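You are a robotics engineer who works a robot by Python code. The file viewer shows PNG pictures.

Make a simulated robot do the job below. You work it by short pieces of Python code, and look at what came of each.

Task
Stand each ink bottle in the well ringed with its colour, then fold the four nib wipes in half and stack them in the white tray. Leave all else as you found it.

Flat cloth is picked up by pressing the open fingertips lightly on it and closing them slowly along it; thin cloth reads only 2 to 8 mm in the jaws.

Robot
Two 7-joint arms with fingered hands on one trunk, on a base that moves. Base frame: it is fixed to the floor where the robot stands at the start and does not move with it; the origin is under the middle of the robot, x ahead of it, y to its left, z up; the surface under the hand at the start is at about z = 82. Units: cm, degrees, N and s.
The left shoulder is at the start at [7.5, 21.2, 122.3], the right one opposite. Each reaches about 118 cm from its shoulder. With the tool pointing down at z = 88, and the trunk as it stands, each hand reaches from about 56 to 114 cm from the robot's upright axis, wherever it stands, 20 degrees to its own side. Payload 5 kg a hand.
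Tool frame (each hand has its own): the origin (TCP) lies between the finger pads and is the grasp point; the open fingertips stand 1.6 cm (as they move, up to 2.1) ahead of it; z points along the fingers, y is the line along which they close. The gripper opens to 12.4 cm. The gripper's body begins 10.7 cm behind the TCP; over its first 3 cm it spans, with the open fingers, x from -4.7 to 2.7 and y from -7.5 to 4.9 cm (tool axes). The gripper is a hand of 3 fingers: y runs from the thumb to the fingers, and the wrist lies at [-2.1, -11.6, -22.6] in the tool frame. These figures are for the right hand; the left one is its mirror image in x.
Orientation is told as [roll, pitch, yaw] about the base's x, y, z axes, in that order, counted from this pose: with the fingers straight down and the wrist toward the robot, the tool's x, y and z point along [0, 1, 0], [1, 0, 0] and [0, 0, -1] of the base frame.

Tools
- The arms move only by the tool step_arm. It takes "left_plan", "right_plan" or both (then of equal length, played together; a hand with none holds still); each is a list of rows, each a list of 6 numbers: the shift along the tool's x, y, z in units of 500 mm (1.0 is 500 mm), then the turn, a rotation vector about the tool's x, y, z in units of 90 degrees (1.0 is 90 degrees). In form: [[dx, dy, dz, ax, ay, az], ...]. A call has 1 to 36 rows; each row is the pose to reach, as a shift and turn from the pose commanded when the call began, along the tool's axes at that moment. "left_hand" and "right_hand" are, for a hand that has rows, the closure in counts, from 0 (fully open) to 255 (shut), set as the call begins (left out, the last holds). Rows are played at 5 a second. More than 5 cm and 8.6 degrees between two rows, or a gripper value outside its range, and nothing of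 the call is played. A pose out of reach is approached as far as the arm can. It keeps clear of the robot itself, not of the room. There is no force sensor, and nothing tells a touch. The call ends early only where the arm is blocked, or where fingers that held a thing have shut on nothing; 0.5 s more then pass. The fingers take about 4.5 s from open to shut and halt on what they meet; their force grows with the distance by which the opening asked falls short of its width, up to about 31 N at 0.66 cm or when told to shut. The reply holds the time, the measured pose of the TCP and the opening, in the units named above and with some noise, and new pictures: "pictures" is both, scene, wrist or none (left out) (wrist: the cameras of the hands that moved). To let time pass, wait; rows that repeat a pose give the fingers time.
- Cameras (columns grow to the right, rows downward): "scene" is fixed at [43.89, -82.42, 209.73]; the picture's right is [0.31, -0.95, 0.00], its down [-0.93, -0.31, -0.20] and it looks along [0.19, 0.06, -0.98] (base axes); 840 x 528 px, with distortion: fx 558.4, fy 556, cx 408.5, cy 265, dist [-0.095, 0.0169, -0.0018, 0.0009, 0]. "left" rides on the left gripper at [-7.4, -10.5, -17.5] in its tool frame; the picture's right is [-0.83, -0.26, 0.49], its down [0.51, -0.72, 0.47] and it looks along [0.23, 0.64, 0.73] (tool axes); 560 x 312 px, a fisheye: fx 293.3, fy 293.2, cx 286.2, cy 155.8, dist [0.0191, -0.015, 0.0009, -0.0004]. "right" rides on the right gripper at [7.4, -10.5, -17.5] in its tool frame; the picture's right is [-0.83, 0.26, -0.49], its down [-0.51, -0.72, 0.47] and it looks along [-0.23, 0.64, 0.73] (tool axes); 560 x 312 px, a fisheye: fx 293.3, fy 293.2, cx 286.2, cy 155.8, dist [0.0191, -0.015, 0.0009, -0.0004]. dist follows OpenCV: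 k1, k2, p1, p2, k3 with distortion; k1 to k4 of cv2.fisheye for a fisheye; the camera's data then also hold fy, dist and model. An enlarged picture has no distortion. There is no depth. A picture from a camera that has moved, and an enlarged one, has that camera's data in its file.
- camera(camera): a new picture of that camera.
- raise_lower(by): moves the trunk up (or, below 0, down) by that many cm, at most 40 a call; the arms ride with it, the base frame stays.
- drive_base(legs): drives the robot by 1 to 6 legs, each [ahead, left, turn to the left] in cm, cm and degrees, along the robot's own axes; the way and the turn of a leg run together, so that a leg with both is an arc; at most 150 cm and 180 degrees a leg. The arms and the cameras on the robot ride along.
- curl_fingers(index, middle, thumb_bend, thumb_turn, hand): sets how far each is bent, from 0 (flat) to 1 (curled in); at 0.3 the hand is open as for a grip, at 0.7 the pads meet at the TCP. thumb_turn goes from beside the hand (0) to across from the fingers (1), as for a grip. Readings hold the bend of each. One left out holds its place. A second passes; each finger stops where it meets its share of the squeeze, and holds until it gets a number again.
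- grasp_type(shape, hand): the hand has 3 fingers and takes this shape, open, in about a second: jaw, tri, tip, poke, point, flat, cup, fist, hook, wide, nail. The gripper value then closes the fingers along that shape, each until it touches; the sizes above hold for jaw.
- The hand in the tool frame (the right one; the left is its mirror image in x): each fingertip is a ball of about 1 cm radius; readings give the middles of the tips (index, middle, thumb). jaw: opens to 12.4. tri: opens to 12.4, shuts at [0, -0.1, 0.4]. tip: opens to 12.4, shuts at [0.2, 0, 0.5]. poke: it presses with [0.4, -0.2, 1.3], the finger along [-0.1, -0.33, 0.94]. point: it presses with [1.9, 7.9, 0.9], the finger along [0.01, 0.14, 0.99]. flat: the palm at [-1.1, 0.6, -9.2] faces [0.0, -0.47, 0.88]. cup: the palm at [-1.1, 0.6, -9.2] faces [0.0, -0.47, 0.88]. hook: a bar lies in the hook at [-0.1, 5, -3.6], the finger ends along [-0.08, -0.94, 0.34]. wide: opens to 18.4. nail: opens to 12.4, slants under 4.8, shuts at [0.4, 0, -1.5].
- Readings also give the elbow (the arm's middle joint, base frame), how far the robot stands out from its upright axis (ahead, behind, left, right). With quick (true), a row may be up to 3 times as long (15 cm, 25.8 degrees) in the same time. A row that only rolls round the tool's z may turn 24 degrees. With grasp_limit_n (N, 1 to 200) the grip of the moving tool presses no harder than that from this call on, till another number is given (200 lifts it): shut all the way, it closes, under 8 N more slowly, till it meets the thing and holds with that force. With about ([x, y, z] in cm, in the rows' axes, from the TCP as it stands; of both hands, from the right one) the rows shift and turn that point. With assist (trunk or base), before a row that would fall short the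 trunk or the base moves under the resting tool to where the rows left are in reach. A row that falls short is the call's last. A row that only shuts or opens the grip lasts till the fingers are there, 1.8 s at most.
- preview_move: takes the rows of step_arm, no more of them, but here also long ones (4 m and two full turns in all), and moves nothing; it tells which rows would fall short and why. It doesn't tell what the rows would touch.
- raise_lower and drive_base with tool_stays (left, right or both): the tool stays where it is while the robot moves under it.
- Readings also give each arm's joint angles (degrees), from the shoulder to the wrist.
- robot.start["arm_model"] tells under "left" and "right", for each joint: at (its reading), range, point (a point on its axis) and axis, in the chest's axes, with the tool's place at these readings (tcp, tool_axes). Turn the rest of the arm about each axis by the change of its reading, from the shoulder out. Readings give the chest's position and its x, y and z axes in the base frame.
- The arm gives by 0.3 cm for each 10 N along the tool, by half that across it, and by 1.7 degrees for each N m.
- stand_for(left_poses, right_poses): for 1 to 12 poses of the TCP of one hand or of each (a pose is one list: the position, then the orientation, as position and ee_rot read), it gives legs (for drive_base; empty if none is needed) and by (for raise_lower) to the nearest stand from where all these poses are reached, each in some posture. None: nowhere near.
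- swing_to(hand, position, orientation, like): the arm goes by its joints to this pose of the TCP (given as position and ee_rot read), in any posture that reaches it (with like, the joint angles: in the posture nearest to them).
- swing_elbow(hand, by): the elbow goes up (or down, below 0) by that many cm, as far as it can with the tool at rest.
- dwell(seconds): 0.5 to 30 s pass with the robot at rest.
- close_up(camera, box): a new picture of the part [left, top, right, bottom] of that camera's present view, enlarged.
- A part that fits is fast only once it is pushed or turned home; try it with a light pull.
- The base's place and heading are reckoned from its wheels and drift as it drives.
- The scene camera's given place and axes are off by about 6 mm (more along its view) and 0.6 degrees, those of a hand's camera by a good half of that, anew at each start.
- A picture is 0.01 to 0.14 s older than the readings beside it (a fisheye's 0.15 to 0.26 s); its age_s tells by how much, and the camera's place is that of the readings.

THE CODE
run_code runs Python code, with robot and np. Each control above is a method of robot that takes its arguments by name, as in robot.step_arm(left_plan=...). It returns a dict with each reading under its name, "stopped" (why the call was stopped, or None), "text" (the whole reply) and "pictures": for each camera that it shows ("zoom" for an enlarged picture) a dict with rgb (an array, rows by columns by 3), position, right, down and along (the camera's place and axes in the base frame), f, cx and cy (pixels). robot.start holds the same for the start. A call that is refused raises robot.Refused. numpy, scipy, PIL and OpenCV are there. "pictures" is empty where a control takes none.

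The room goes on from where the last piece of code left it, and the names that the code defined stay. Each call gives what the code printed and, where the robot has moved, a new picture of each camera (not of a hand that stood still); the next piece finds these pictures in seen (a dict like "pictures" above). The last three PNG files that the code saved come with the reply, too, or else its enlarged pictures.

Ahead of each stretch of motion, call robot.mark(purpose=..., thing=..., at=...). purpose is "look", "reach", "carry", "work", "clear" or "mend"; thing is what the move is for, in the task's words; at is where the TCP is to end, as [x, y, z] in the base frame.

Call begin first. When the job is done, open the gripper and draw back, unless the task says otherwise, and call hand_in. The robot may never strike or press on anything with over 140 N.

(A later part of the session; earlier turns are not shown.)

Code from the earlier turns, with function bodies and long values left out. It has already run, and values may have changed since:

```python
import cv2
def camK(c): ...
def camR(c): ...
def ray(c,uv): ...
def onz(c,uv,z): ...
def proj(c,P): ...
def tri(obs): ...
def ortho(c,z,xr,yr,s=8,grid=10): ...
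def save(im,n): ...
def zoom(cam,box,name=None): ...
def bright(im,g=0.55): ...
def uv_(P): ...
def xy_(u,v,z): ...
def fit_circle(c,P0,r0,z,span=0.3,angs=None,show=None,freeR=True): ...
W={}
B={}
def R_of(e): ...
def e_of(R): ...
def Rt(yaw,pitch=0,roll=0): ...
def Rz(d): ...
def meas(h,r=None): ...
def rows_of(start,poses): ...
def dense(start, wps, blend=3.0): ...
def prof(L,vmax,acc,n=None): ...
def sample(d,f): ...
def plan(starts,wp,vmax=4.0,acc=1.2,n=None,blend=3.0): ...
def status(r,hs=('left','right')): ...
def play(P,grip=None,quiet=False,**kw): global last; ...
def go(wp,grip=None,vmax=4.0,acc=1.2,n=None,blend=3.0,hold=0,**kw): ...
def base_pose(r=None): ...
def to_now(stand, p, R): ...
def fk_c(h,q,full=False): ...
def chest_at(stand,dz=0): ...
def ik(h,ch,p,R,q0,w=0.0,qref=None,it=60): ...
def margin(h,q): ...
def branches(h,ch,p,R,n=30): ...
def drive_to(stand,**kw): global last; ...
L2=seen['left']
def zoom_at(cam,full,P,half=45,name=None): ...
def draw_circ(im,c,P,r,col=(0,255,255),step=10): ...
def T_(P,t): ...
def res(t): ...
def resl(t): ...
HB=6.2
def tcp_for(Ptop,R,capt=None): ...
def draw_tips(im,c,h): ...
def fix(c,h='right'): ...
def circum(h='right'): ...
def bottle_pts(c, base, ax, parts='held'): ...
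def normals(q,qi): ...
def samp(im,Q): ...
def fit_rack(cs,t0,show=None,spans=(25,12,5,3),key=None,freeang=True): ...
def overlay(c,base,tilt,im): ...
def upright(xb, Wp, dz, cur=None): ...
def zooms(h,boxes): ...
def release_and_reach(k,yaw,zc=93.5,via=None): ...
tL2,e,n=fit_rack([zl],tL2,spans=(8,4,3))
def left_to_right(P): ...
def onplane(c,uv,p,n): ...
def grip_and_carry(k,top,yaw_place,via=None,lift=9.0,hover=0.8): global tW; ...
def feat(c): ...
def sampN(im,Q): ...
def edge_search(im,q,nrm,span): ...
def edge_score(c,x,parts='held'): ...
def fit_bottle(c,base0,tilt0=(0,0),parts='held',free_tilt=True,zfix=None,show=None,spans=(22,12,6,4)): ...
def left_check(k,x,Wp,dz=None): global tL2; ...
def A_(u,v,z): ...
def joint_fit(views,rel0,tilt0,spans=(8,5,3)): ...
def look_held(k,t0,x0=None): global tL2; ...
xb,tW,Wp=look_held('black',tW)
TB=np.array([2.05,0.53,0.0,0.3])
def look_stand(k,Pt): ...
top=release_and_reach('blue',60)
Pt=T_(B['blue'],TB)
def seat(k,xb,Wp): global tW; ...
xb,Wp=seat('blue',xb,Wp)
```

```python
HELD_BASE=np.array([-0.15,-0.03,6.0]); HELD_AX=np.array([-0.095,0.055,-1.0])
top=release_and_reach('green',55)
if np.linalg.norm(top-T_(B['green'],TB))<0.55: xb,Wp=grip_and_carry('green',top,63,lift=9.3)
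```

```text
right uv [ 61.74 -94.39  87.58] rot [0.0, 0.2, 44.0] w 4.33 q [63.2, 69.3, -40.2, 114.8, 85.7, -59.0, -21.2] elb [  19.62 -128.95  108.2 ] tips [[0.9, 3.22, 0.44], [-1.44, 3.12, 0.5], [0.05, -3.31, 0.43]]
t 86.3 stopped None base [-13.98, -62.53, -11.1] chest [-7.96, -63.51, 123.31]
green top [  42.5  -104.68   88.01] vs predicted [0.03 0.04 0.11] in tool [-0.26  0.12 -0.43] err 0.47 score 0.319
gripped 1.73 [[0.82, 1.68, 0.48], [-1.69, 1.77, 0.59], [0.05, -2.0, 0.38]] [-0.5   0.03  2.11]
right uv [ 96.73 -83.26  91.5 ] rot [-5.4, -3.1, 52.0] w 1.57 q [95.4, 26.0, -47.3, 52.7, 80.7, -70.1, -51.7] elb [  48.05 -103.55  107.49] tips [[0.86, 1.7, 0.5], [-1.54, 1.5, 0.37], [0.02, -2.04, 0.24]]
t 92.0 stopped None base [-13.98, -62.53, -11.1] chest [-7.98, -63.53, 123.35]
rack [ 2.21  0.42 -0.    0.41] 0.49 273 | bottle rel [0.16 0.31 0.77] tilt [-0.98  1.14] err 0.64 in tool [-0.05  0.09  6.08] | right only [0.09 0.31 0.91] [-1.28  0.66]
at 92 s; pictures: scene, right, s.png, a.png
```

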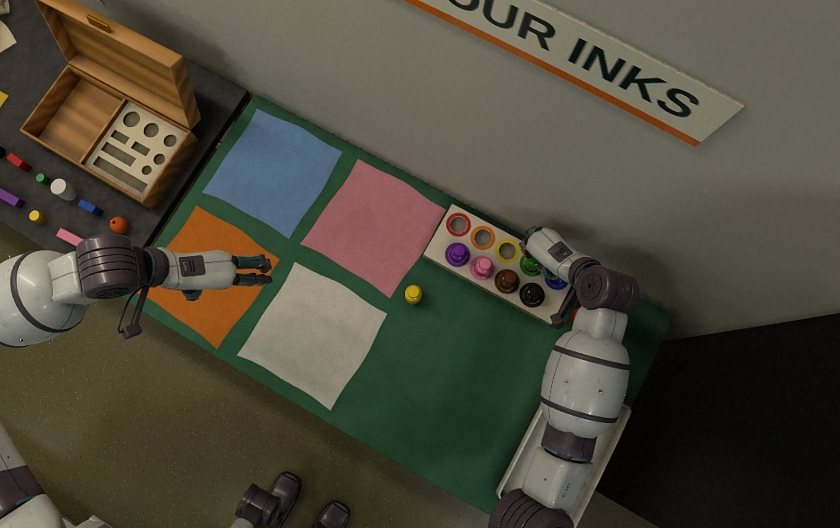

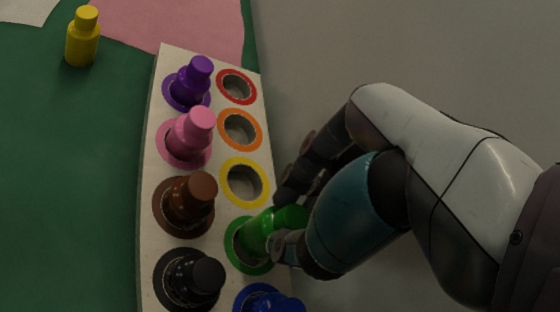

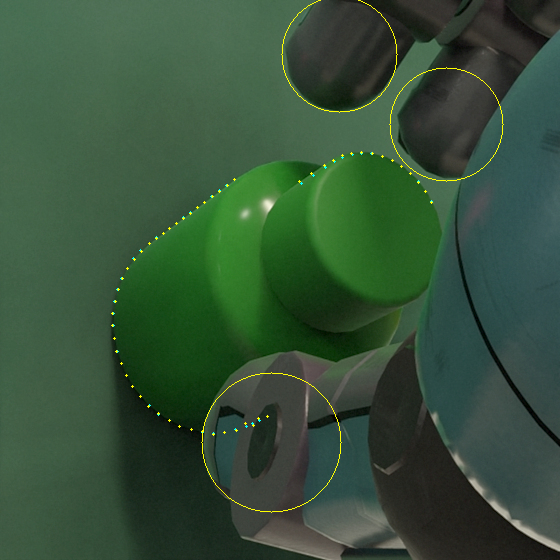

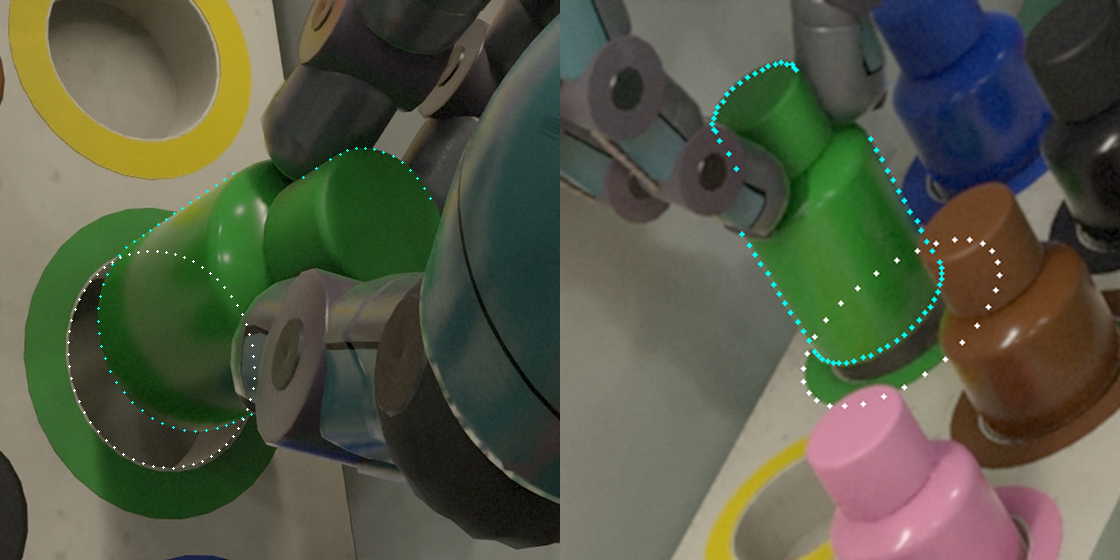

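```python
xb,Wp=seat('green',xb,Wp)
```

```text
rack [ 2.25  0.46 -0.06  0.38] 0.49 270 | bottle rel [-0.04  0.12  0.36] tilt [-0.26 -0.64] err 0.94 in tool [-0.02  0.18  6.06] | right only [-0.11  0.12  0.48] [ 0.26 -1.91]
right uv [ 96.84 -83.69  89.09] rot [-4.2, -2.7, 51.9] w 1.57 q [94.8, 25.0, -46.9, 49.5, 81.0, -70.1, -53.9] elb [  48.06 -102.7   106.92] tips [[0.86, 1.7, 0.5], [-1.54, 1.5, 0.37], [0.02, -2.04, 0.24]]
t 94.6 stopped None base [-13.98, -62.53, -11.1] chest [-7.99, -63.5, 123.35]
[ 2.25  0.53 -0.06  0.43] 0.4918011489848098
at 95 s; pictures: scene, right, a.png, b.png
```

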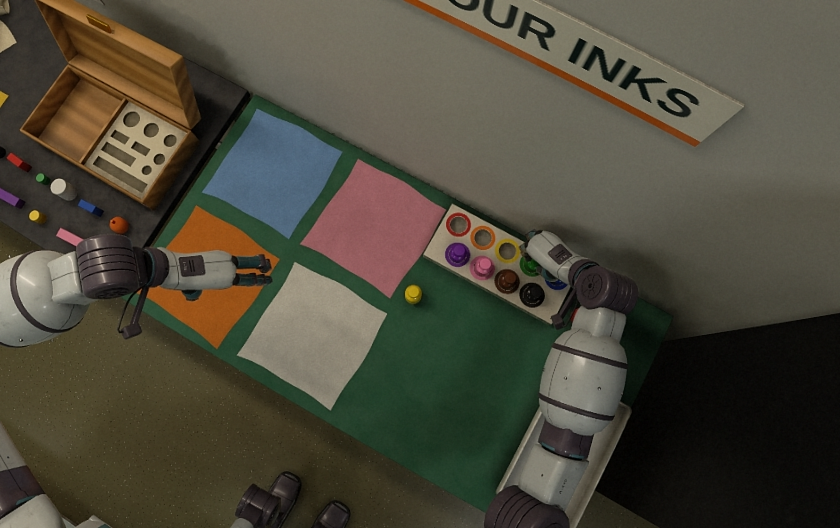

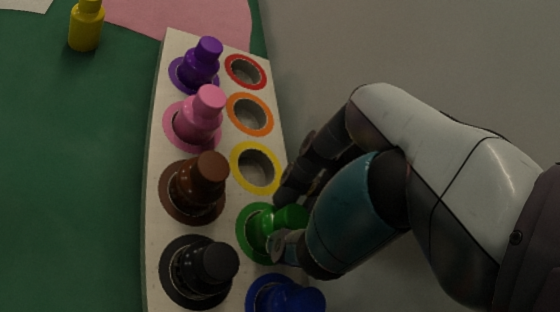

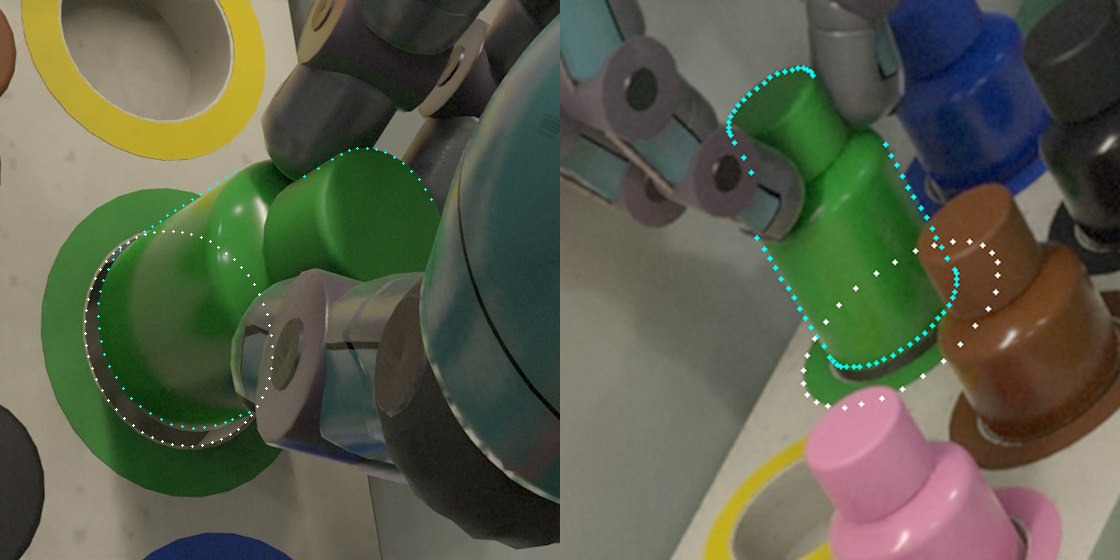

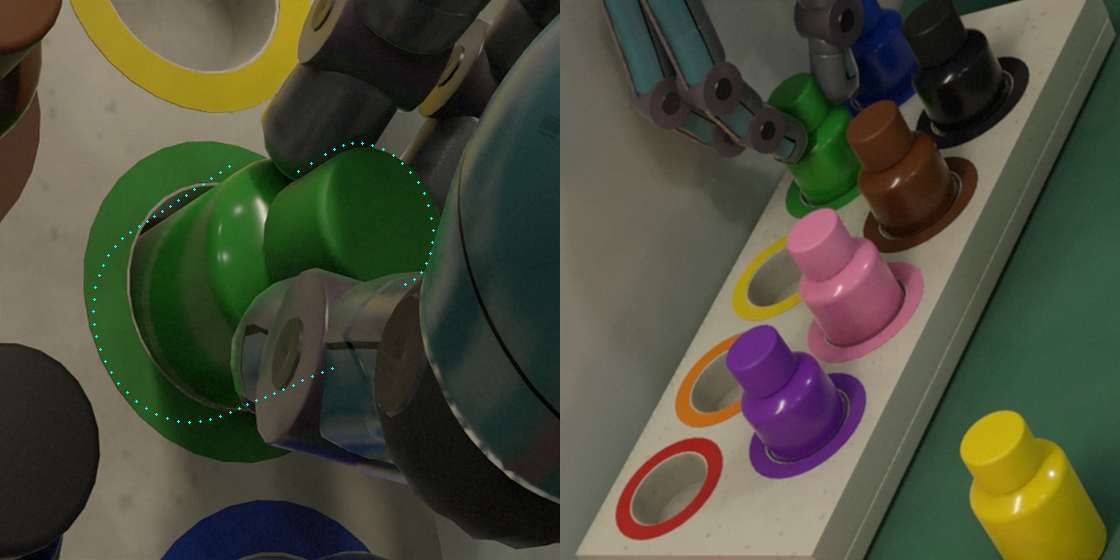

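```python
HELD_BASE=np.array([-0.08,0.05,6.03]); HELD_AX=np.array([-0.085,0.05,-1.0]); tW=np.array([2.25,0.46,-0.05,0.41])
top=release_and_reach('yellow',60)
if np.linalg.norm(top-T_(B['yellow'],TB))<0.55: xb,Wp=grip_and_carry('yellow',top,63,lift=9.3)
```

```text
right uv [ 77.43 -63.14  87.58] rot [0.0, -0.1, 48.9] w 4.21 q [84.2, 28.5, -54.7, 92.0, 66.3, -69.5, -10.4] elb [  43.46 -105.16   99.6 ] tips [[0.91, 3.2, 0.51], [-1.51, 3.15, 0.51], [0.01, -3.32, 0.44]]
t 99.8 stopped None base [-13.98, -62.53, -11.1] chest [-7.97, -63.51, 123.29]
yellow top [ 63.86 -77.13  88.19] vs predicted [-0.1  -0.04  0.29] in tool [-0.23 -0.01 -0.61] err 0.54 score 0.398
gripped 1.9 [[0.88, 1.62, 0.56], [-1.52, 1.83, 0.45], [-0.06, -2.13, 0.3]] [-0.47 -0.03  2.14]
right uv [ 96.76 -76.96  91.45] rot [-4.9, -2.7, 51.9] w 1.66 q [95.7, 22.3, -48.4, 53.5, 77.8, -69.1, -46.9] elb [  49.07 -100.58  107.1 ] tips [[0.88, 1.62, 0.56], [-1.47, 1.66, 0.44], [-0.1, -2.01, 0.3]]
t 104.8 stopped None base [-13.97, -62.53, -11.1] chest [-7.96, -63.51, 123.34]
rack [2.25 0.49 0.02 0.39] 0.46 284 | bottle rel [ 0.37 -0.1   0.7 ] tilt [-2.53  3.63] err 0.45 in tool [-0.39  0.08  6.1 ] | right only [ 0.28 -0.11  0.83] [-1.95  2.66]
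at 105 s; pictures: scene, right, s.png, a.png
```

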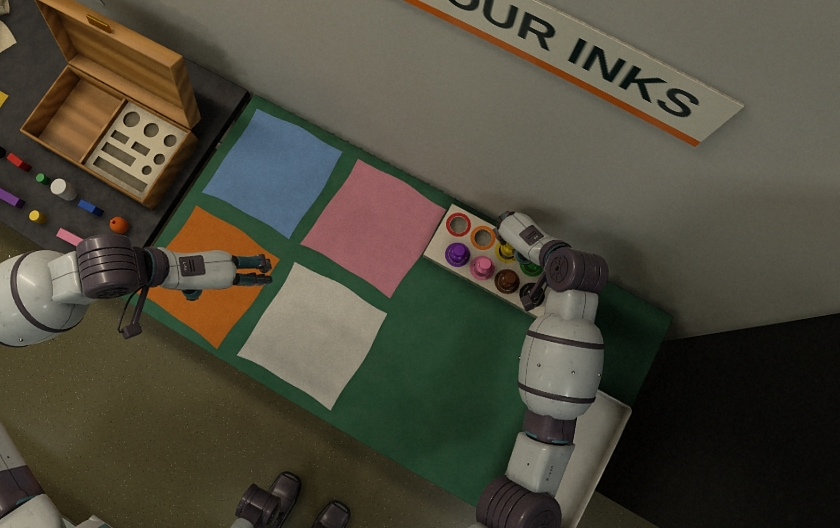

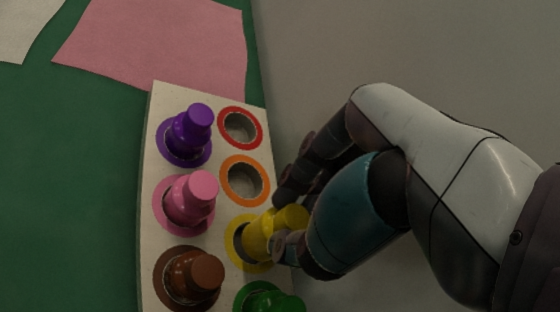

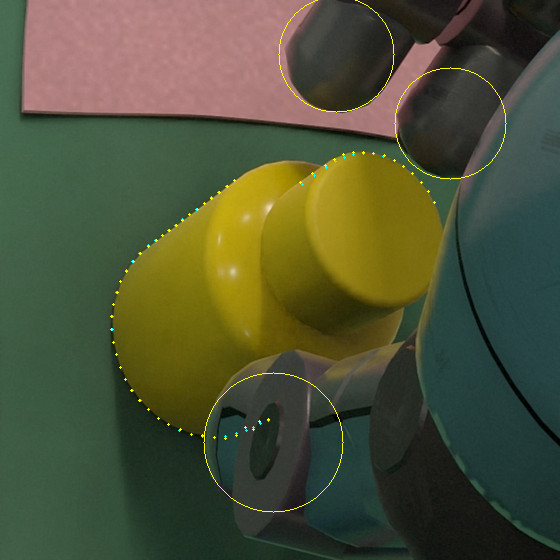

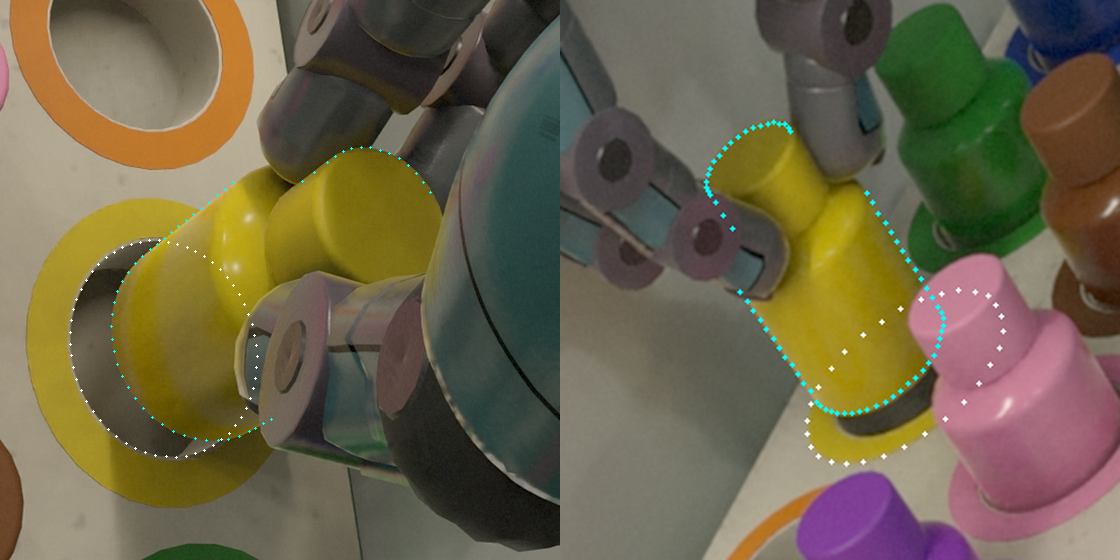

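```python
xb[3:]*=0.85
xb,Wp=seat('yellow',xb,Wp)
```

```text
rack [2.19 0.52 0.01 0.4 ] 0.49 271 | bottle rel [ 0.06 -0.05  0.35] tilt [-0.75  0.68] err 0.5 in tool [-0.36  0.08  6.09] | right only [-0.   -0.07  0.48] [-0.83  0.47]
right uv [ 96.66 -77.17  89.18] rot [-0.5, -4.1, 51.5] w 1.48 q [95.0, 20.6, -46.6, 48.2, 80.7, -70.1, -49.9] elb [ 49.31 -99.3  106.6 ] tips [[0.88, 1.62, 0.56], [-1.47, 1.66, 0.44], [0.01, -2.0, 0.47]]
t 107.5 stopped None base [-13.98, -62.53, -11.1] chest [-8.0, -63.5, 123.35]
[ 2.21  0.5  -0.04  0.43] 0.49196674460308676
at 108 s; pictures: scene, right, a.png, b.png
```

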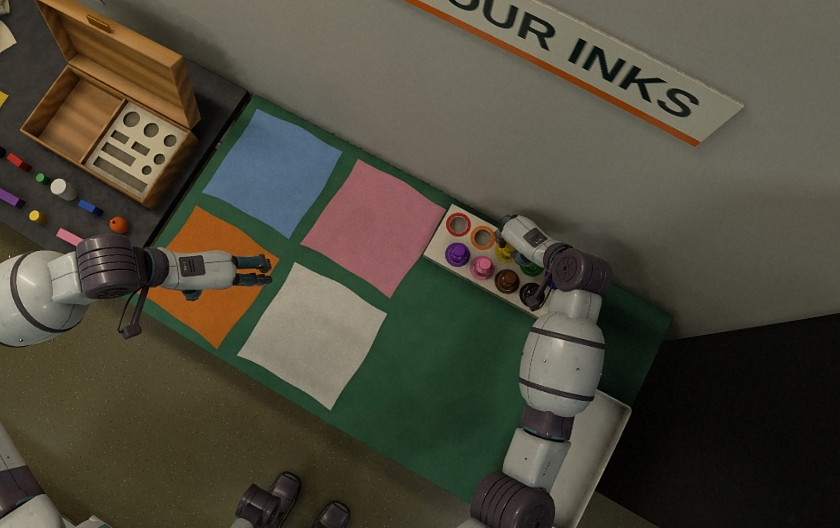

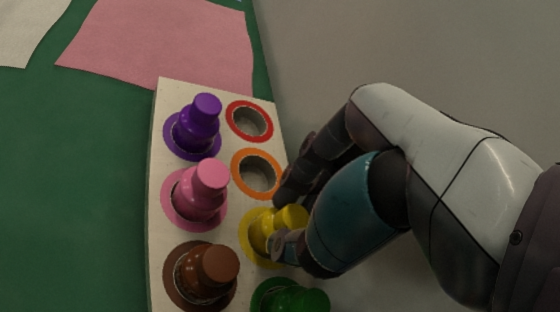

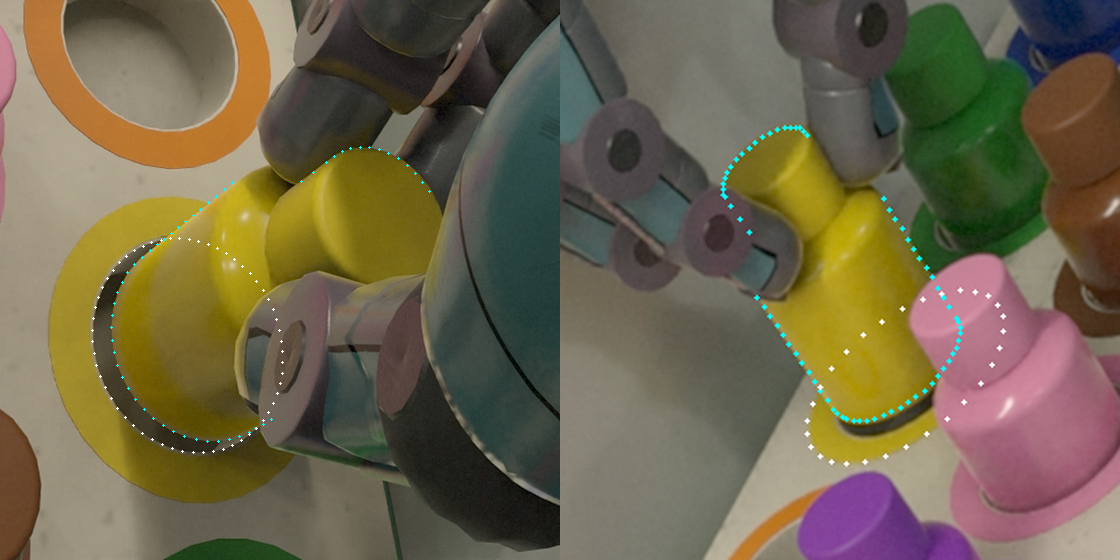

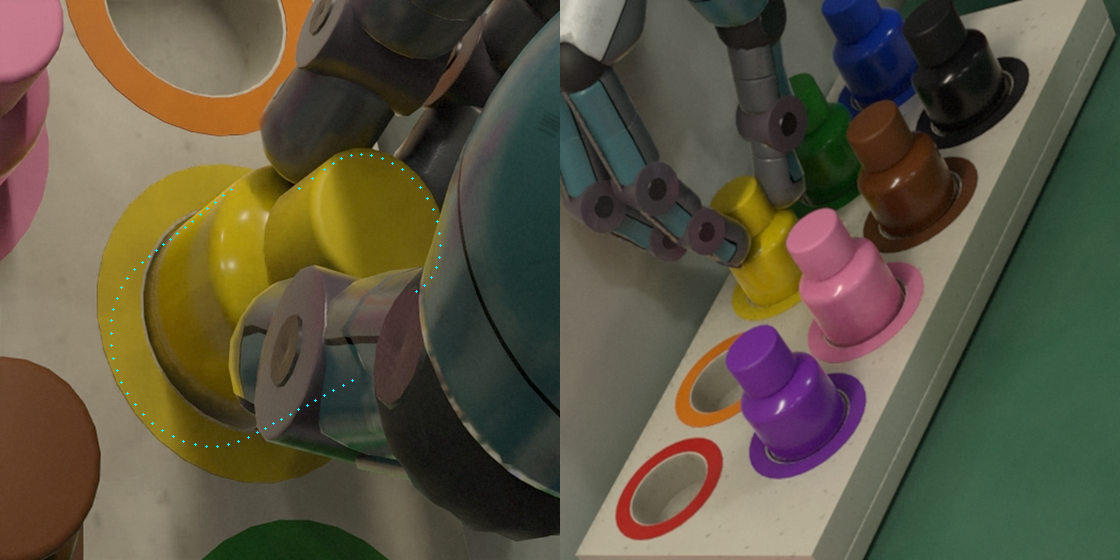

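```python
HELD_BASE=np.array([-0.18,0.05,6.05]); HELD_AX=np.array([-0.07,0.05,-1.0]); TB=np.array([2.03,0.5,0.15,0.3])
top=release_and_reach('orange',64)
if np.linalg.norm(top-T_(B['orange'],TB))<0.55: xb,Wp=grip_and_carry('orange',top,63,lift=9.3)
```

```text
right uv [  85.38 -101.37   87.68] rot [-0.1, -0.2, 52.6] w 4.17 q [85.3, 43.7, -42.2, 64.6, 89.1, -77.9, -56.1] elb [  38.31 -116.17  104.79] tips [[0.82, 3.09, 0.48], [-1.45, 3.12, 0.49], [0.09, -3.21, 0.41]]
t 112.8 stopped None base [-13.98, -62.53, -11.1] chest [-7.96, -63.53, 123.37]
orange top [  64.34 -116.06   88.12] vs predicted [-0.    0.07  0.07] in tool [-0.25  0.14 -0.44] err 0.57 score 0.404
gripped 1.79 [[0.83, 1.88, 0.49], [-1.63, 1.88, 0.36], [0.01, -1.7, 0.24]] [-0.4   0.28  2.02]
right uv [ 96.61 -70.58  91.44] rot [-3.9, -2.8, 51.8] w 1.81 q [96.4, 18.2, -50.1, 53.0, 76.1, -67.9, -42.7] elb [ 50.22 -97.21 107.21] tips [[0.87, 1.72, 0.56], [-1.63, 1.82, 0.38], [-0.11, -1.79, 0.28]]
t 118.2 stopped None base [-13.98, -62.53, -11.1] chest [-7.97, -63.56, 123.36]
rack [ 2.24  0.45 -0.01  0.36] 0.48 229 | bottle rel [0.18 0.32 0.64] tilt [ 0.82 -0.34] err 0.73 in tool [-0.18  0.31  6.16] | right only [0.12 0.31 0.85] [-2.16 -1.94]
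at 118 s; pictures: scene, right, s.png, a.png
```

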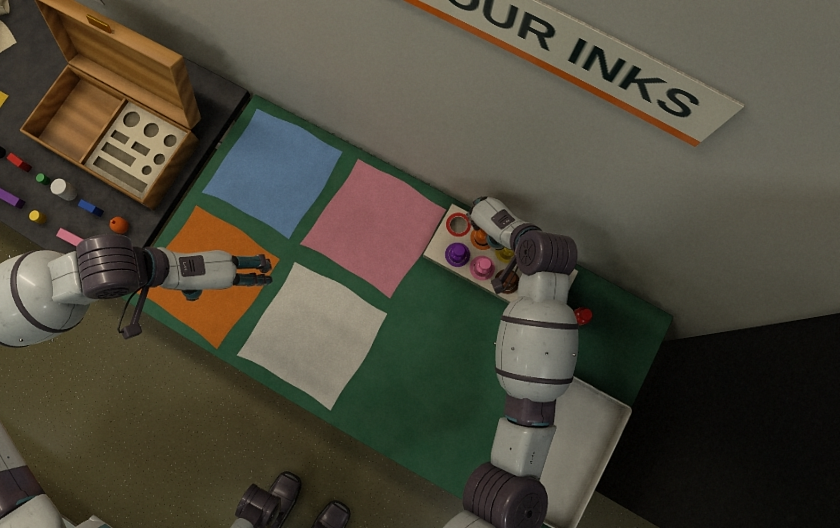

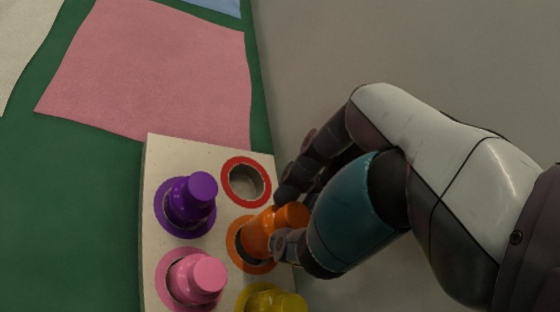

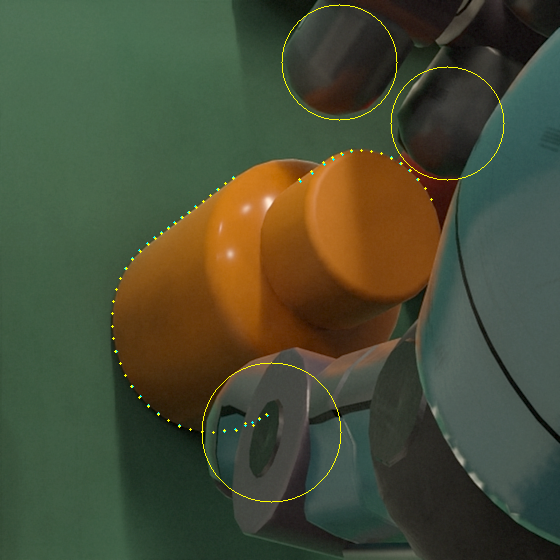

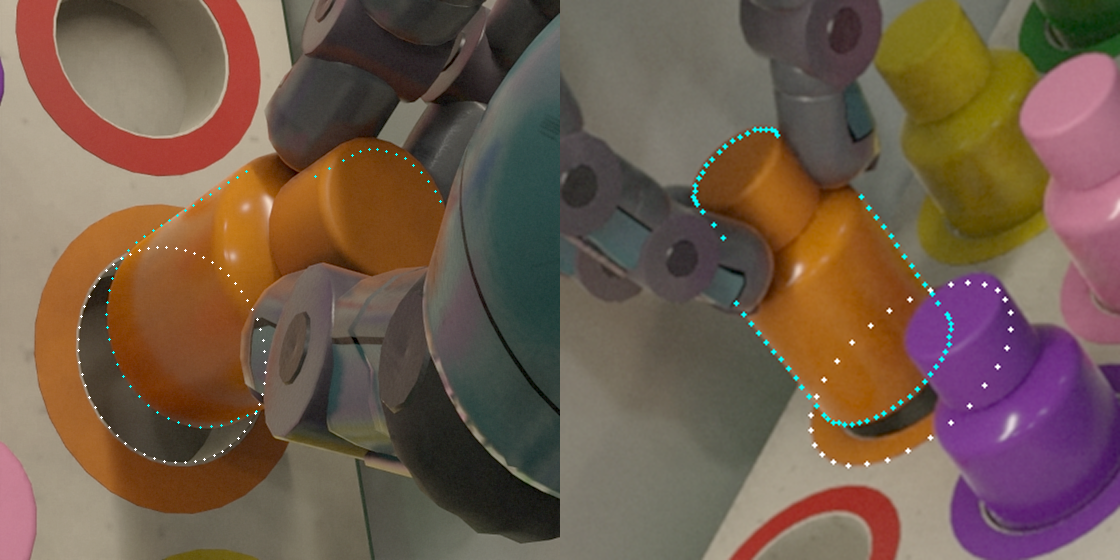

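```python
xb[4]+=0.033
xb,Wp=seat('orange',xb,Wp)
```

```text
rack [ 2.24  0.5  -0.08  0.36] 0.47 234 | bottle rel [-0.08 -0.07  0.51] tilt [-0.72  0.56] err 0.59 in tool [-0.18  0.22  6.04] | right only [-0.13 -0.09  0.59] [-0.73  0.57]
right uv [ 96.59 -71.02  89.14] rot [-2.7, -4.6, 51.8] w 1.64 q [94.5, 18.1, -48.5, 51.6, 77.6, -66.6, -45.3] elb [ 49.74 -97.2  105.77] tips [[0.87, 1.72, 0.56], [-1.63, 1.82, 0.38], [-0.02, -1.74, 0.41]]
t 121.1 stopped None base [-13.98, -62.53, -11.1] chest [-8.0, -63.53, 123.36]
[ 2.23  0.54 -0.02  0.39] 0.487483433600635
at 121 s; pictures: scene, right, a.png, b.png
```

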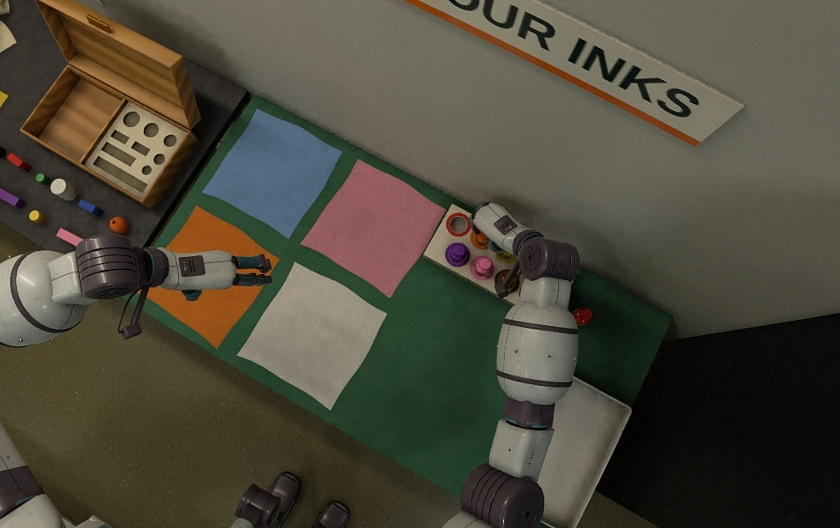

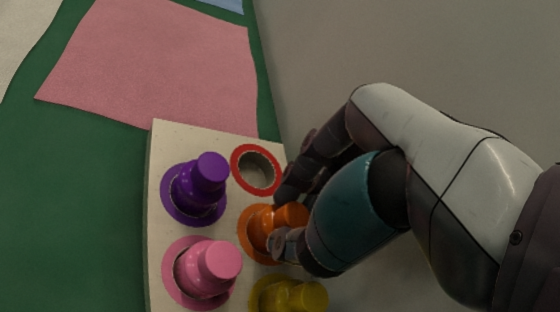

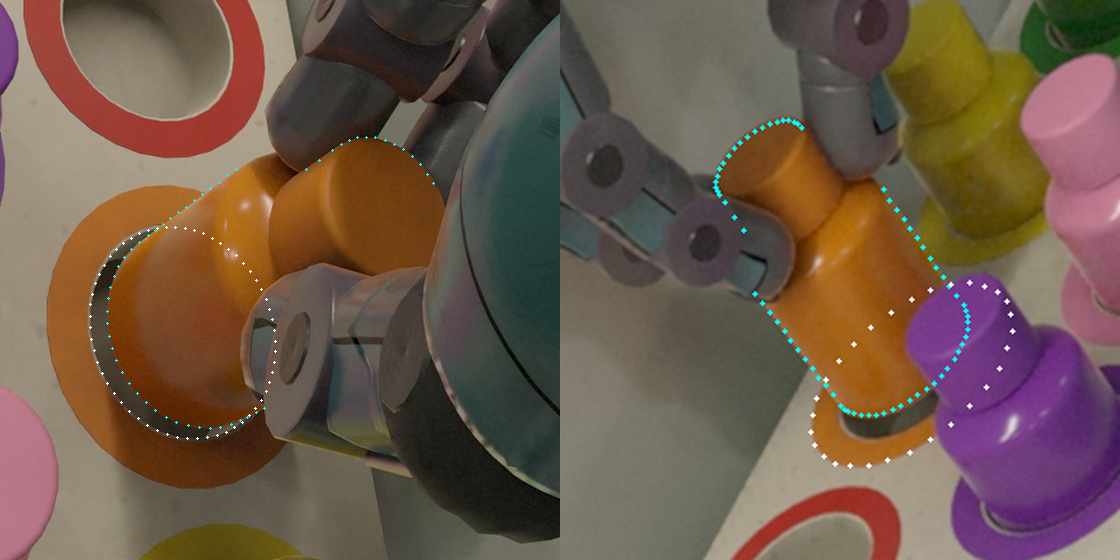

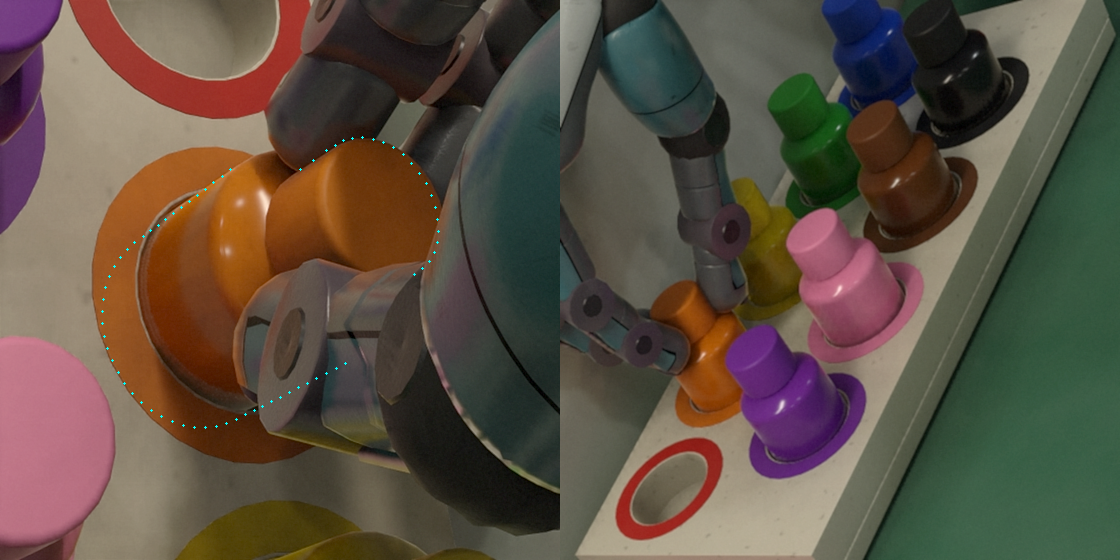

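```python
HELD_BASE=np.array([-0.2,0.12,6.05])
top=release_and_reach('red',55)
if np.linalg.norm(top-T_(B['red'],TB))<0.55: xb,Wp=grip_and_carry('red',top,63,lift=9.3)
```

```text
right uv [ 91.81 -98.97  87.73] rot [0.1, -0.1, 43.7] w 4.16 q [90.7, 36.8, -44.4, 54.3, 84.0, -73.6, -50.8] elb [  42.88 -111.59  106.09] tips [[0.93, 3.25, 0.47], [-1.64, 3.13, 0.43], [-0.01, -3.24, 0.33]]
t 126.3 stopped None base [-13.98, -62.54, -11.1] chest [-7.97, -63.53, 123.28]
red top [  71.19 -114.96   88.05] vs predicted [-0.01  0.07 -0.  ] in tool [-0.27  0.23 -0.32] err 0.6 score 0.44
gripped 1.81 [[0.91, 1.78, 0.46], [-1.6, 1.99, 0.5], [0.0, -1.97, 0.28]] [-0.49  0.13  2.16]
right uv [ 96.56 -64.22  91.38] rot [-4.1, -2.9, 52.1] w 1.73 q [97.3, 13.8, -51.8, 51.8, 74.1, -66.2, -39.6] elb [ 51.15 -93.55 107.41] tips [[0.84, 1.77, 0.51], [-1.54, 1.73, 0.37], [-0.01, -1.91, 0.33]]
t 133.1 stopped None base [-13.98, -62.54, -11.1] chest [-7.95, -63.55, 123.31]
rack [2.19 0.44 0.02 0.27] 0.07 98 | bottle rel [0.01 0.4  0.58] tilt [-2.01 -1.66] err 0.86 in tool [0.03 0.25 6.12] | right only [-0.06  0.43  0.75] [-3.43 -3.63]
at 133 s; pictures: scene, right, s.png, a.png
```

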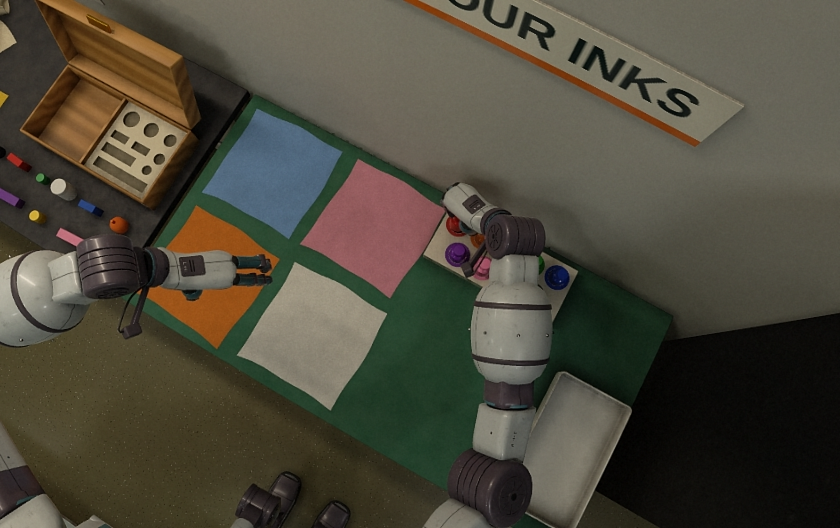

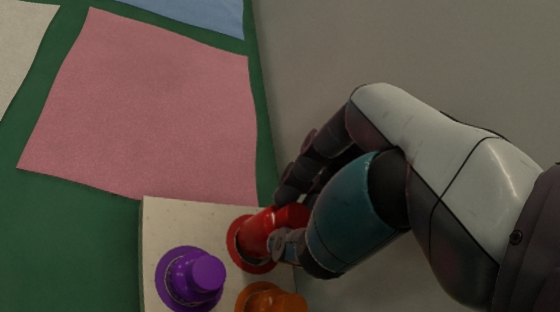

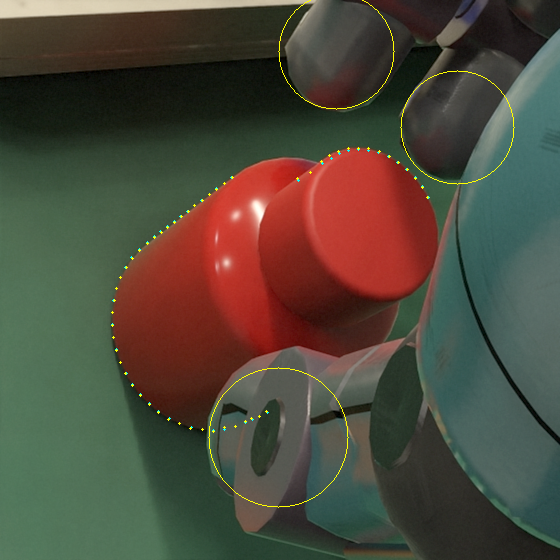

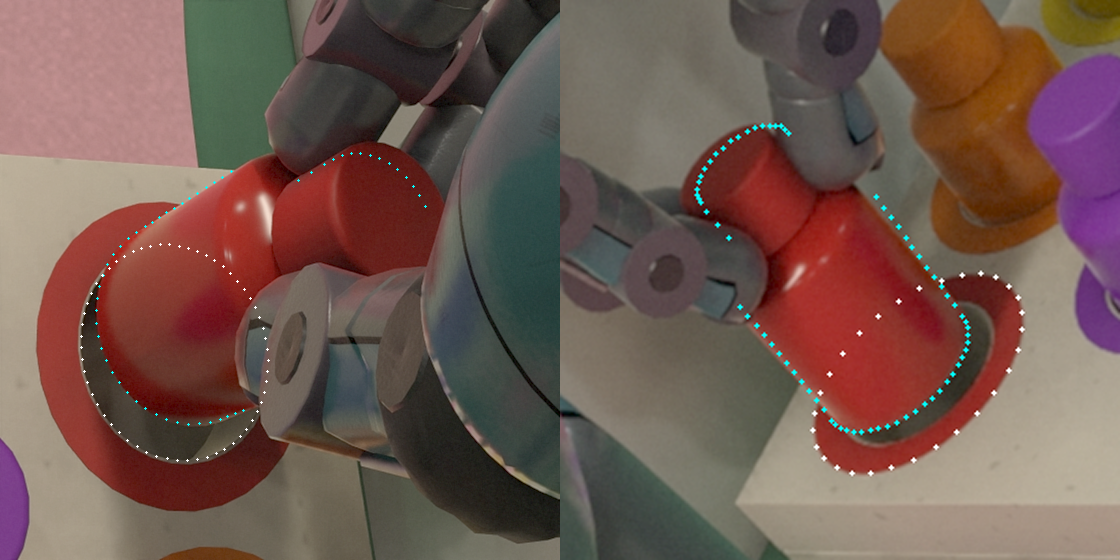

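```python
x0=xb.copy(); x0[3]+=0.065; x0[4]+=0.015; x0[1]+=0.05
def look_held2(k,t0,x0):
    p,R=meas('right')
    z1,z2=zooms('right',[[222,172,332,282],[170,130,352,312]]); im1=bright(z1['rgb'],.6)
    t,e2,n=fit_rack([z2,z1],np.array(t0,float),spans=(14,8,4,3)); Wp=T_(W[k],t)
    q=proj(L2,T_(W[k],tL2)+[0,0,2]); cy=max(q[1],45); zl=zoom('left',[q[0]-45,cy-45,q[0]+45,cy+45]); tl,el,nl=fit_rack([zl],tL2,spans=(8,4,3)); Wl=T_(W[k],tl)
    xr,e=joint_fit([(z1,Wp,'held',1.0),(zl,Wl,'all',1.0)],x0[:3]-Wp,x0[3:],spans=(14,9,5,3)); x=np.r_[xr[:3]+Wp,xr[3:]]
    for q in proj(z1,bottle_pts(z1,x[:3],np.array([*x[3:],1.]))[0]): cv2.circle(im1,(int(round(q[0])),int(round(q[1]))),1,(0,255,255),-1)
    draw_circ(im1,z1,Wp,2.03,(255,255,255),6)
    im=bright(zl['rgb'],.6); overlay(zl,Wl+xr[:3],xr[3:],im); draw_circ(im,zl,Wl,2.9,(255,255,255),12); q=np.clip(proj(zl,Wl+[0,0,3]).astype(int),150,410)
    im=cv2.resize(im[q[1]-150:q[1]+150,q[0]-150:q[0]+150],(560,560),interpolation=cv2.INTER_CUBIC)
    print('rack',t,round(e2,2),n,'| bottle rel',xr[:3],'tilt',np.degrees(xr[3:]),'err',round(e,2),'in tool',R.T@(x[:3]-p))
    save(np.hstack([im1,im]),'a.png'); return x,t,Wp
xb,tW,Wp=look_held2('red',tW,x0)
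```

```text
rack [2.2  0.43 0.03 0.28] 0.04 100 | bottle rel [-0.11  0.37  0.64] tilt [ 2.92 -0.03] err 0.84 in tool [0.1  0.15 6.03]
at 133 s; pictures: a.png
```

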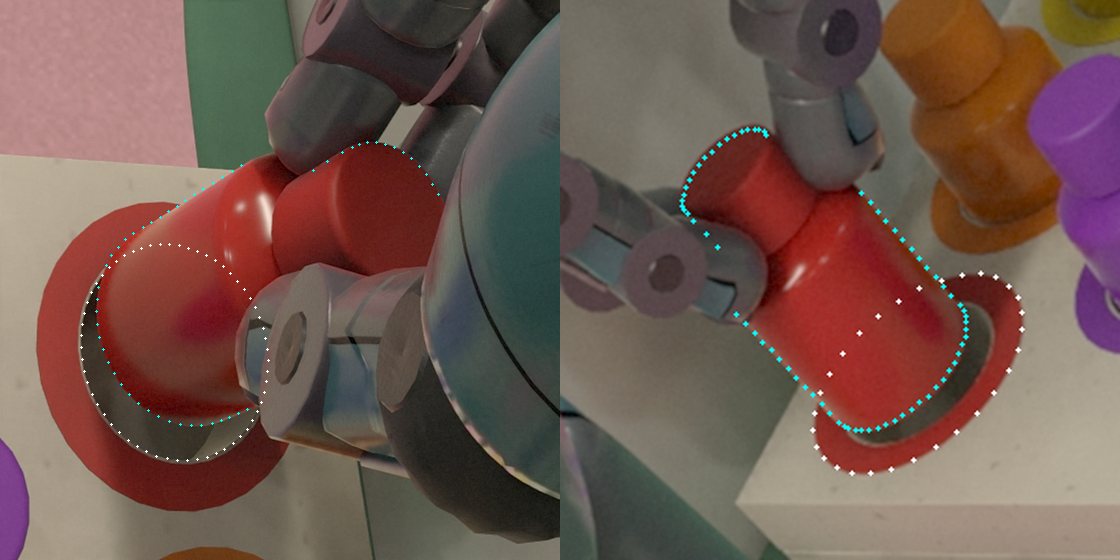

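```python
look_held=look_held2
xb,Wp=seat('red',xb,Wp)
```

```text
rack [2.24 0.55 0.01 0.31] 0.02 108 | bottle rel [-0.03 -0.05  0.41] tilt [ 0.32 -0.06] err 0.56 in tool [0.09 0.15 6.02]
right uv [ 96.45 -64.49  89.04] rot [-6.4, -5.0, 52.2] w 1.75 q [94.2, 15.1, -51.3, 54.8, 72.8, -62.4, -40.4] elb [ 50.17 -94.67 105.2 ] tips [[0.84, 1.77, 0.51], [-1.54, 1.73, 0.37], [-0.01, -1.91, 0.33]]
t 135.8 stopped None base [-13.98, -62.53, -11.1] chest [-7.98, -63.52, 123.32]
[2.26 0.57 0.01 0.32] 0.036309091479903015
at 136 s; pictures: scene, right, a.png, b.png
```

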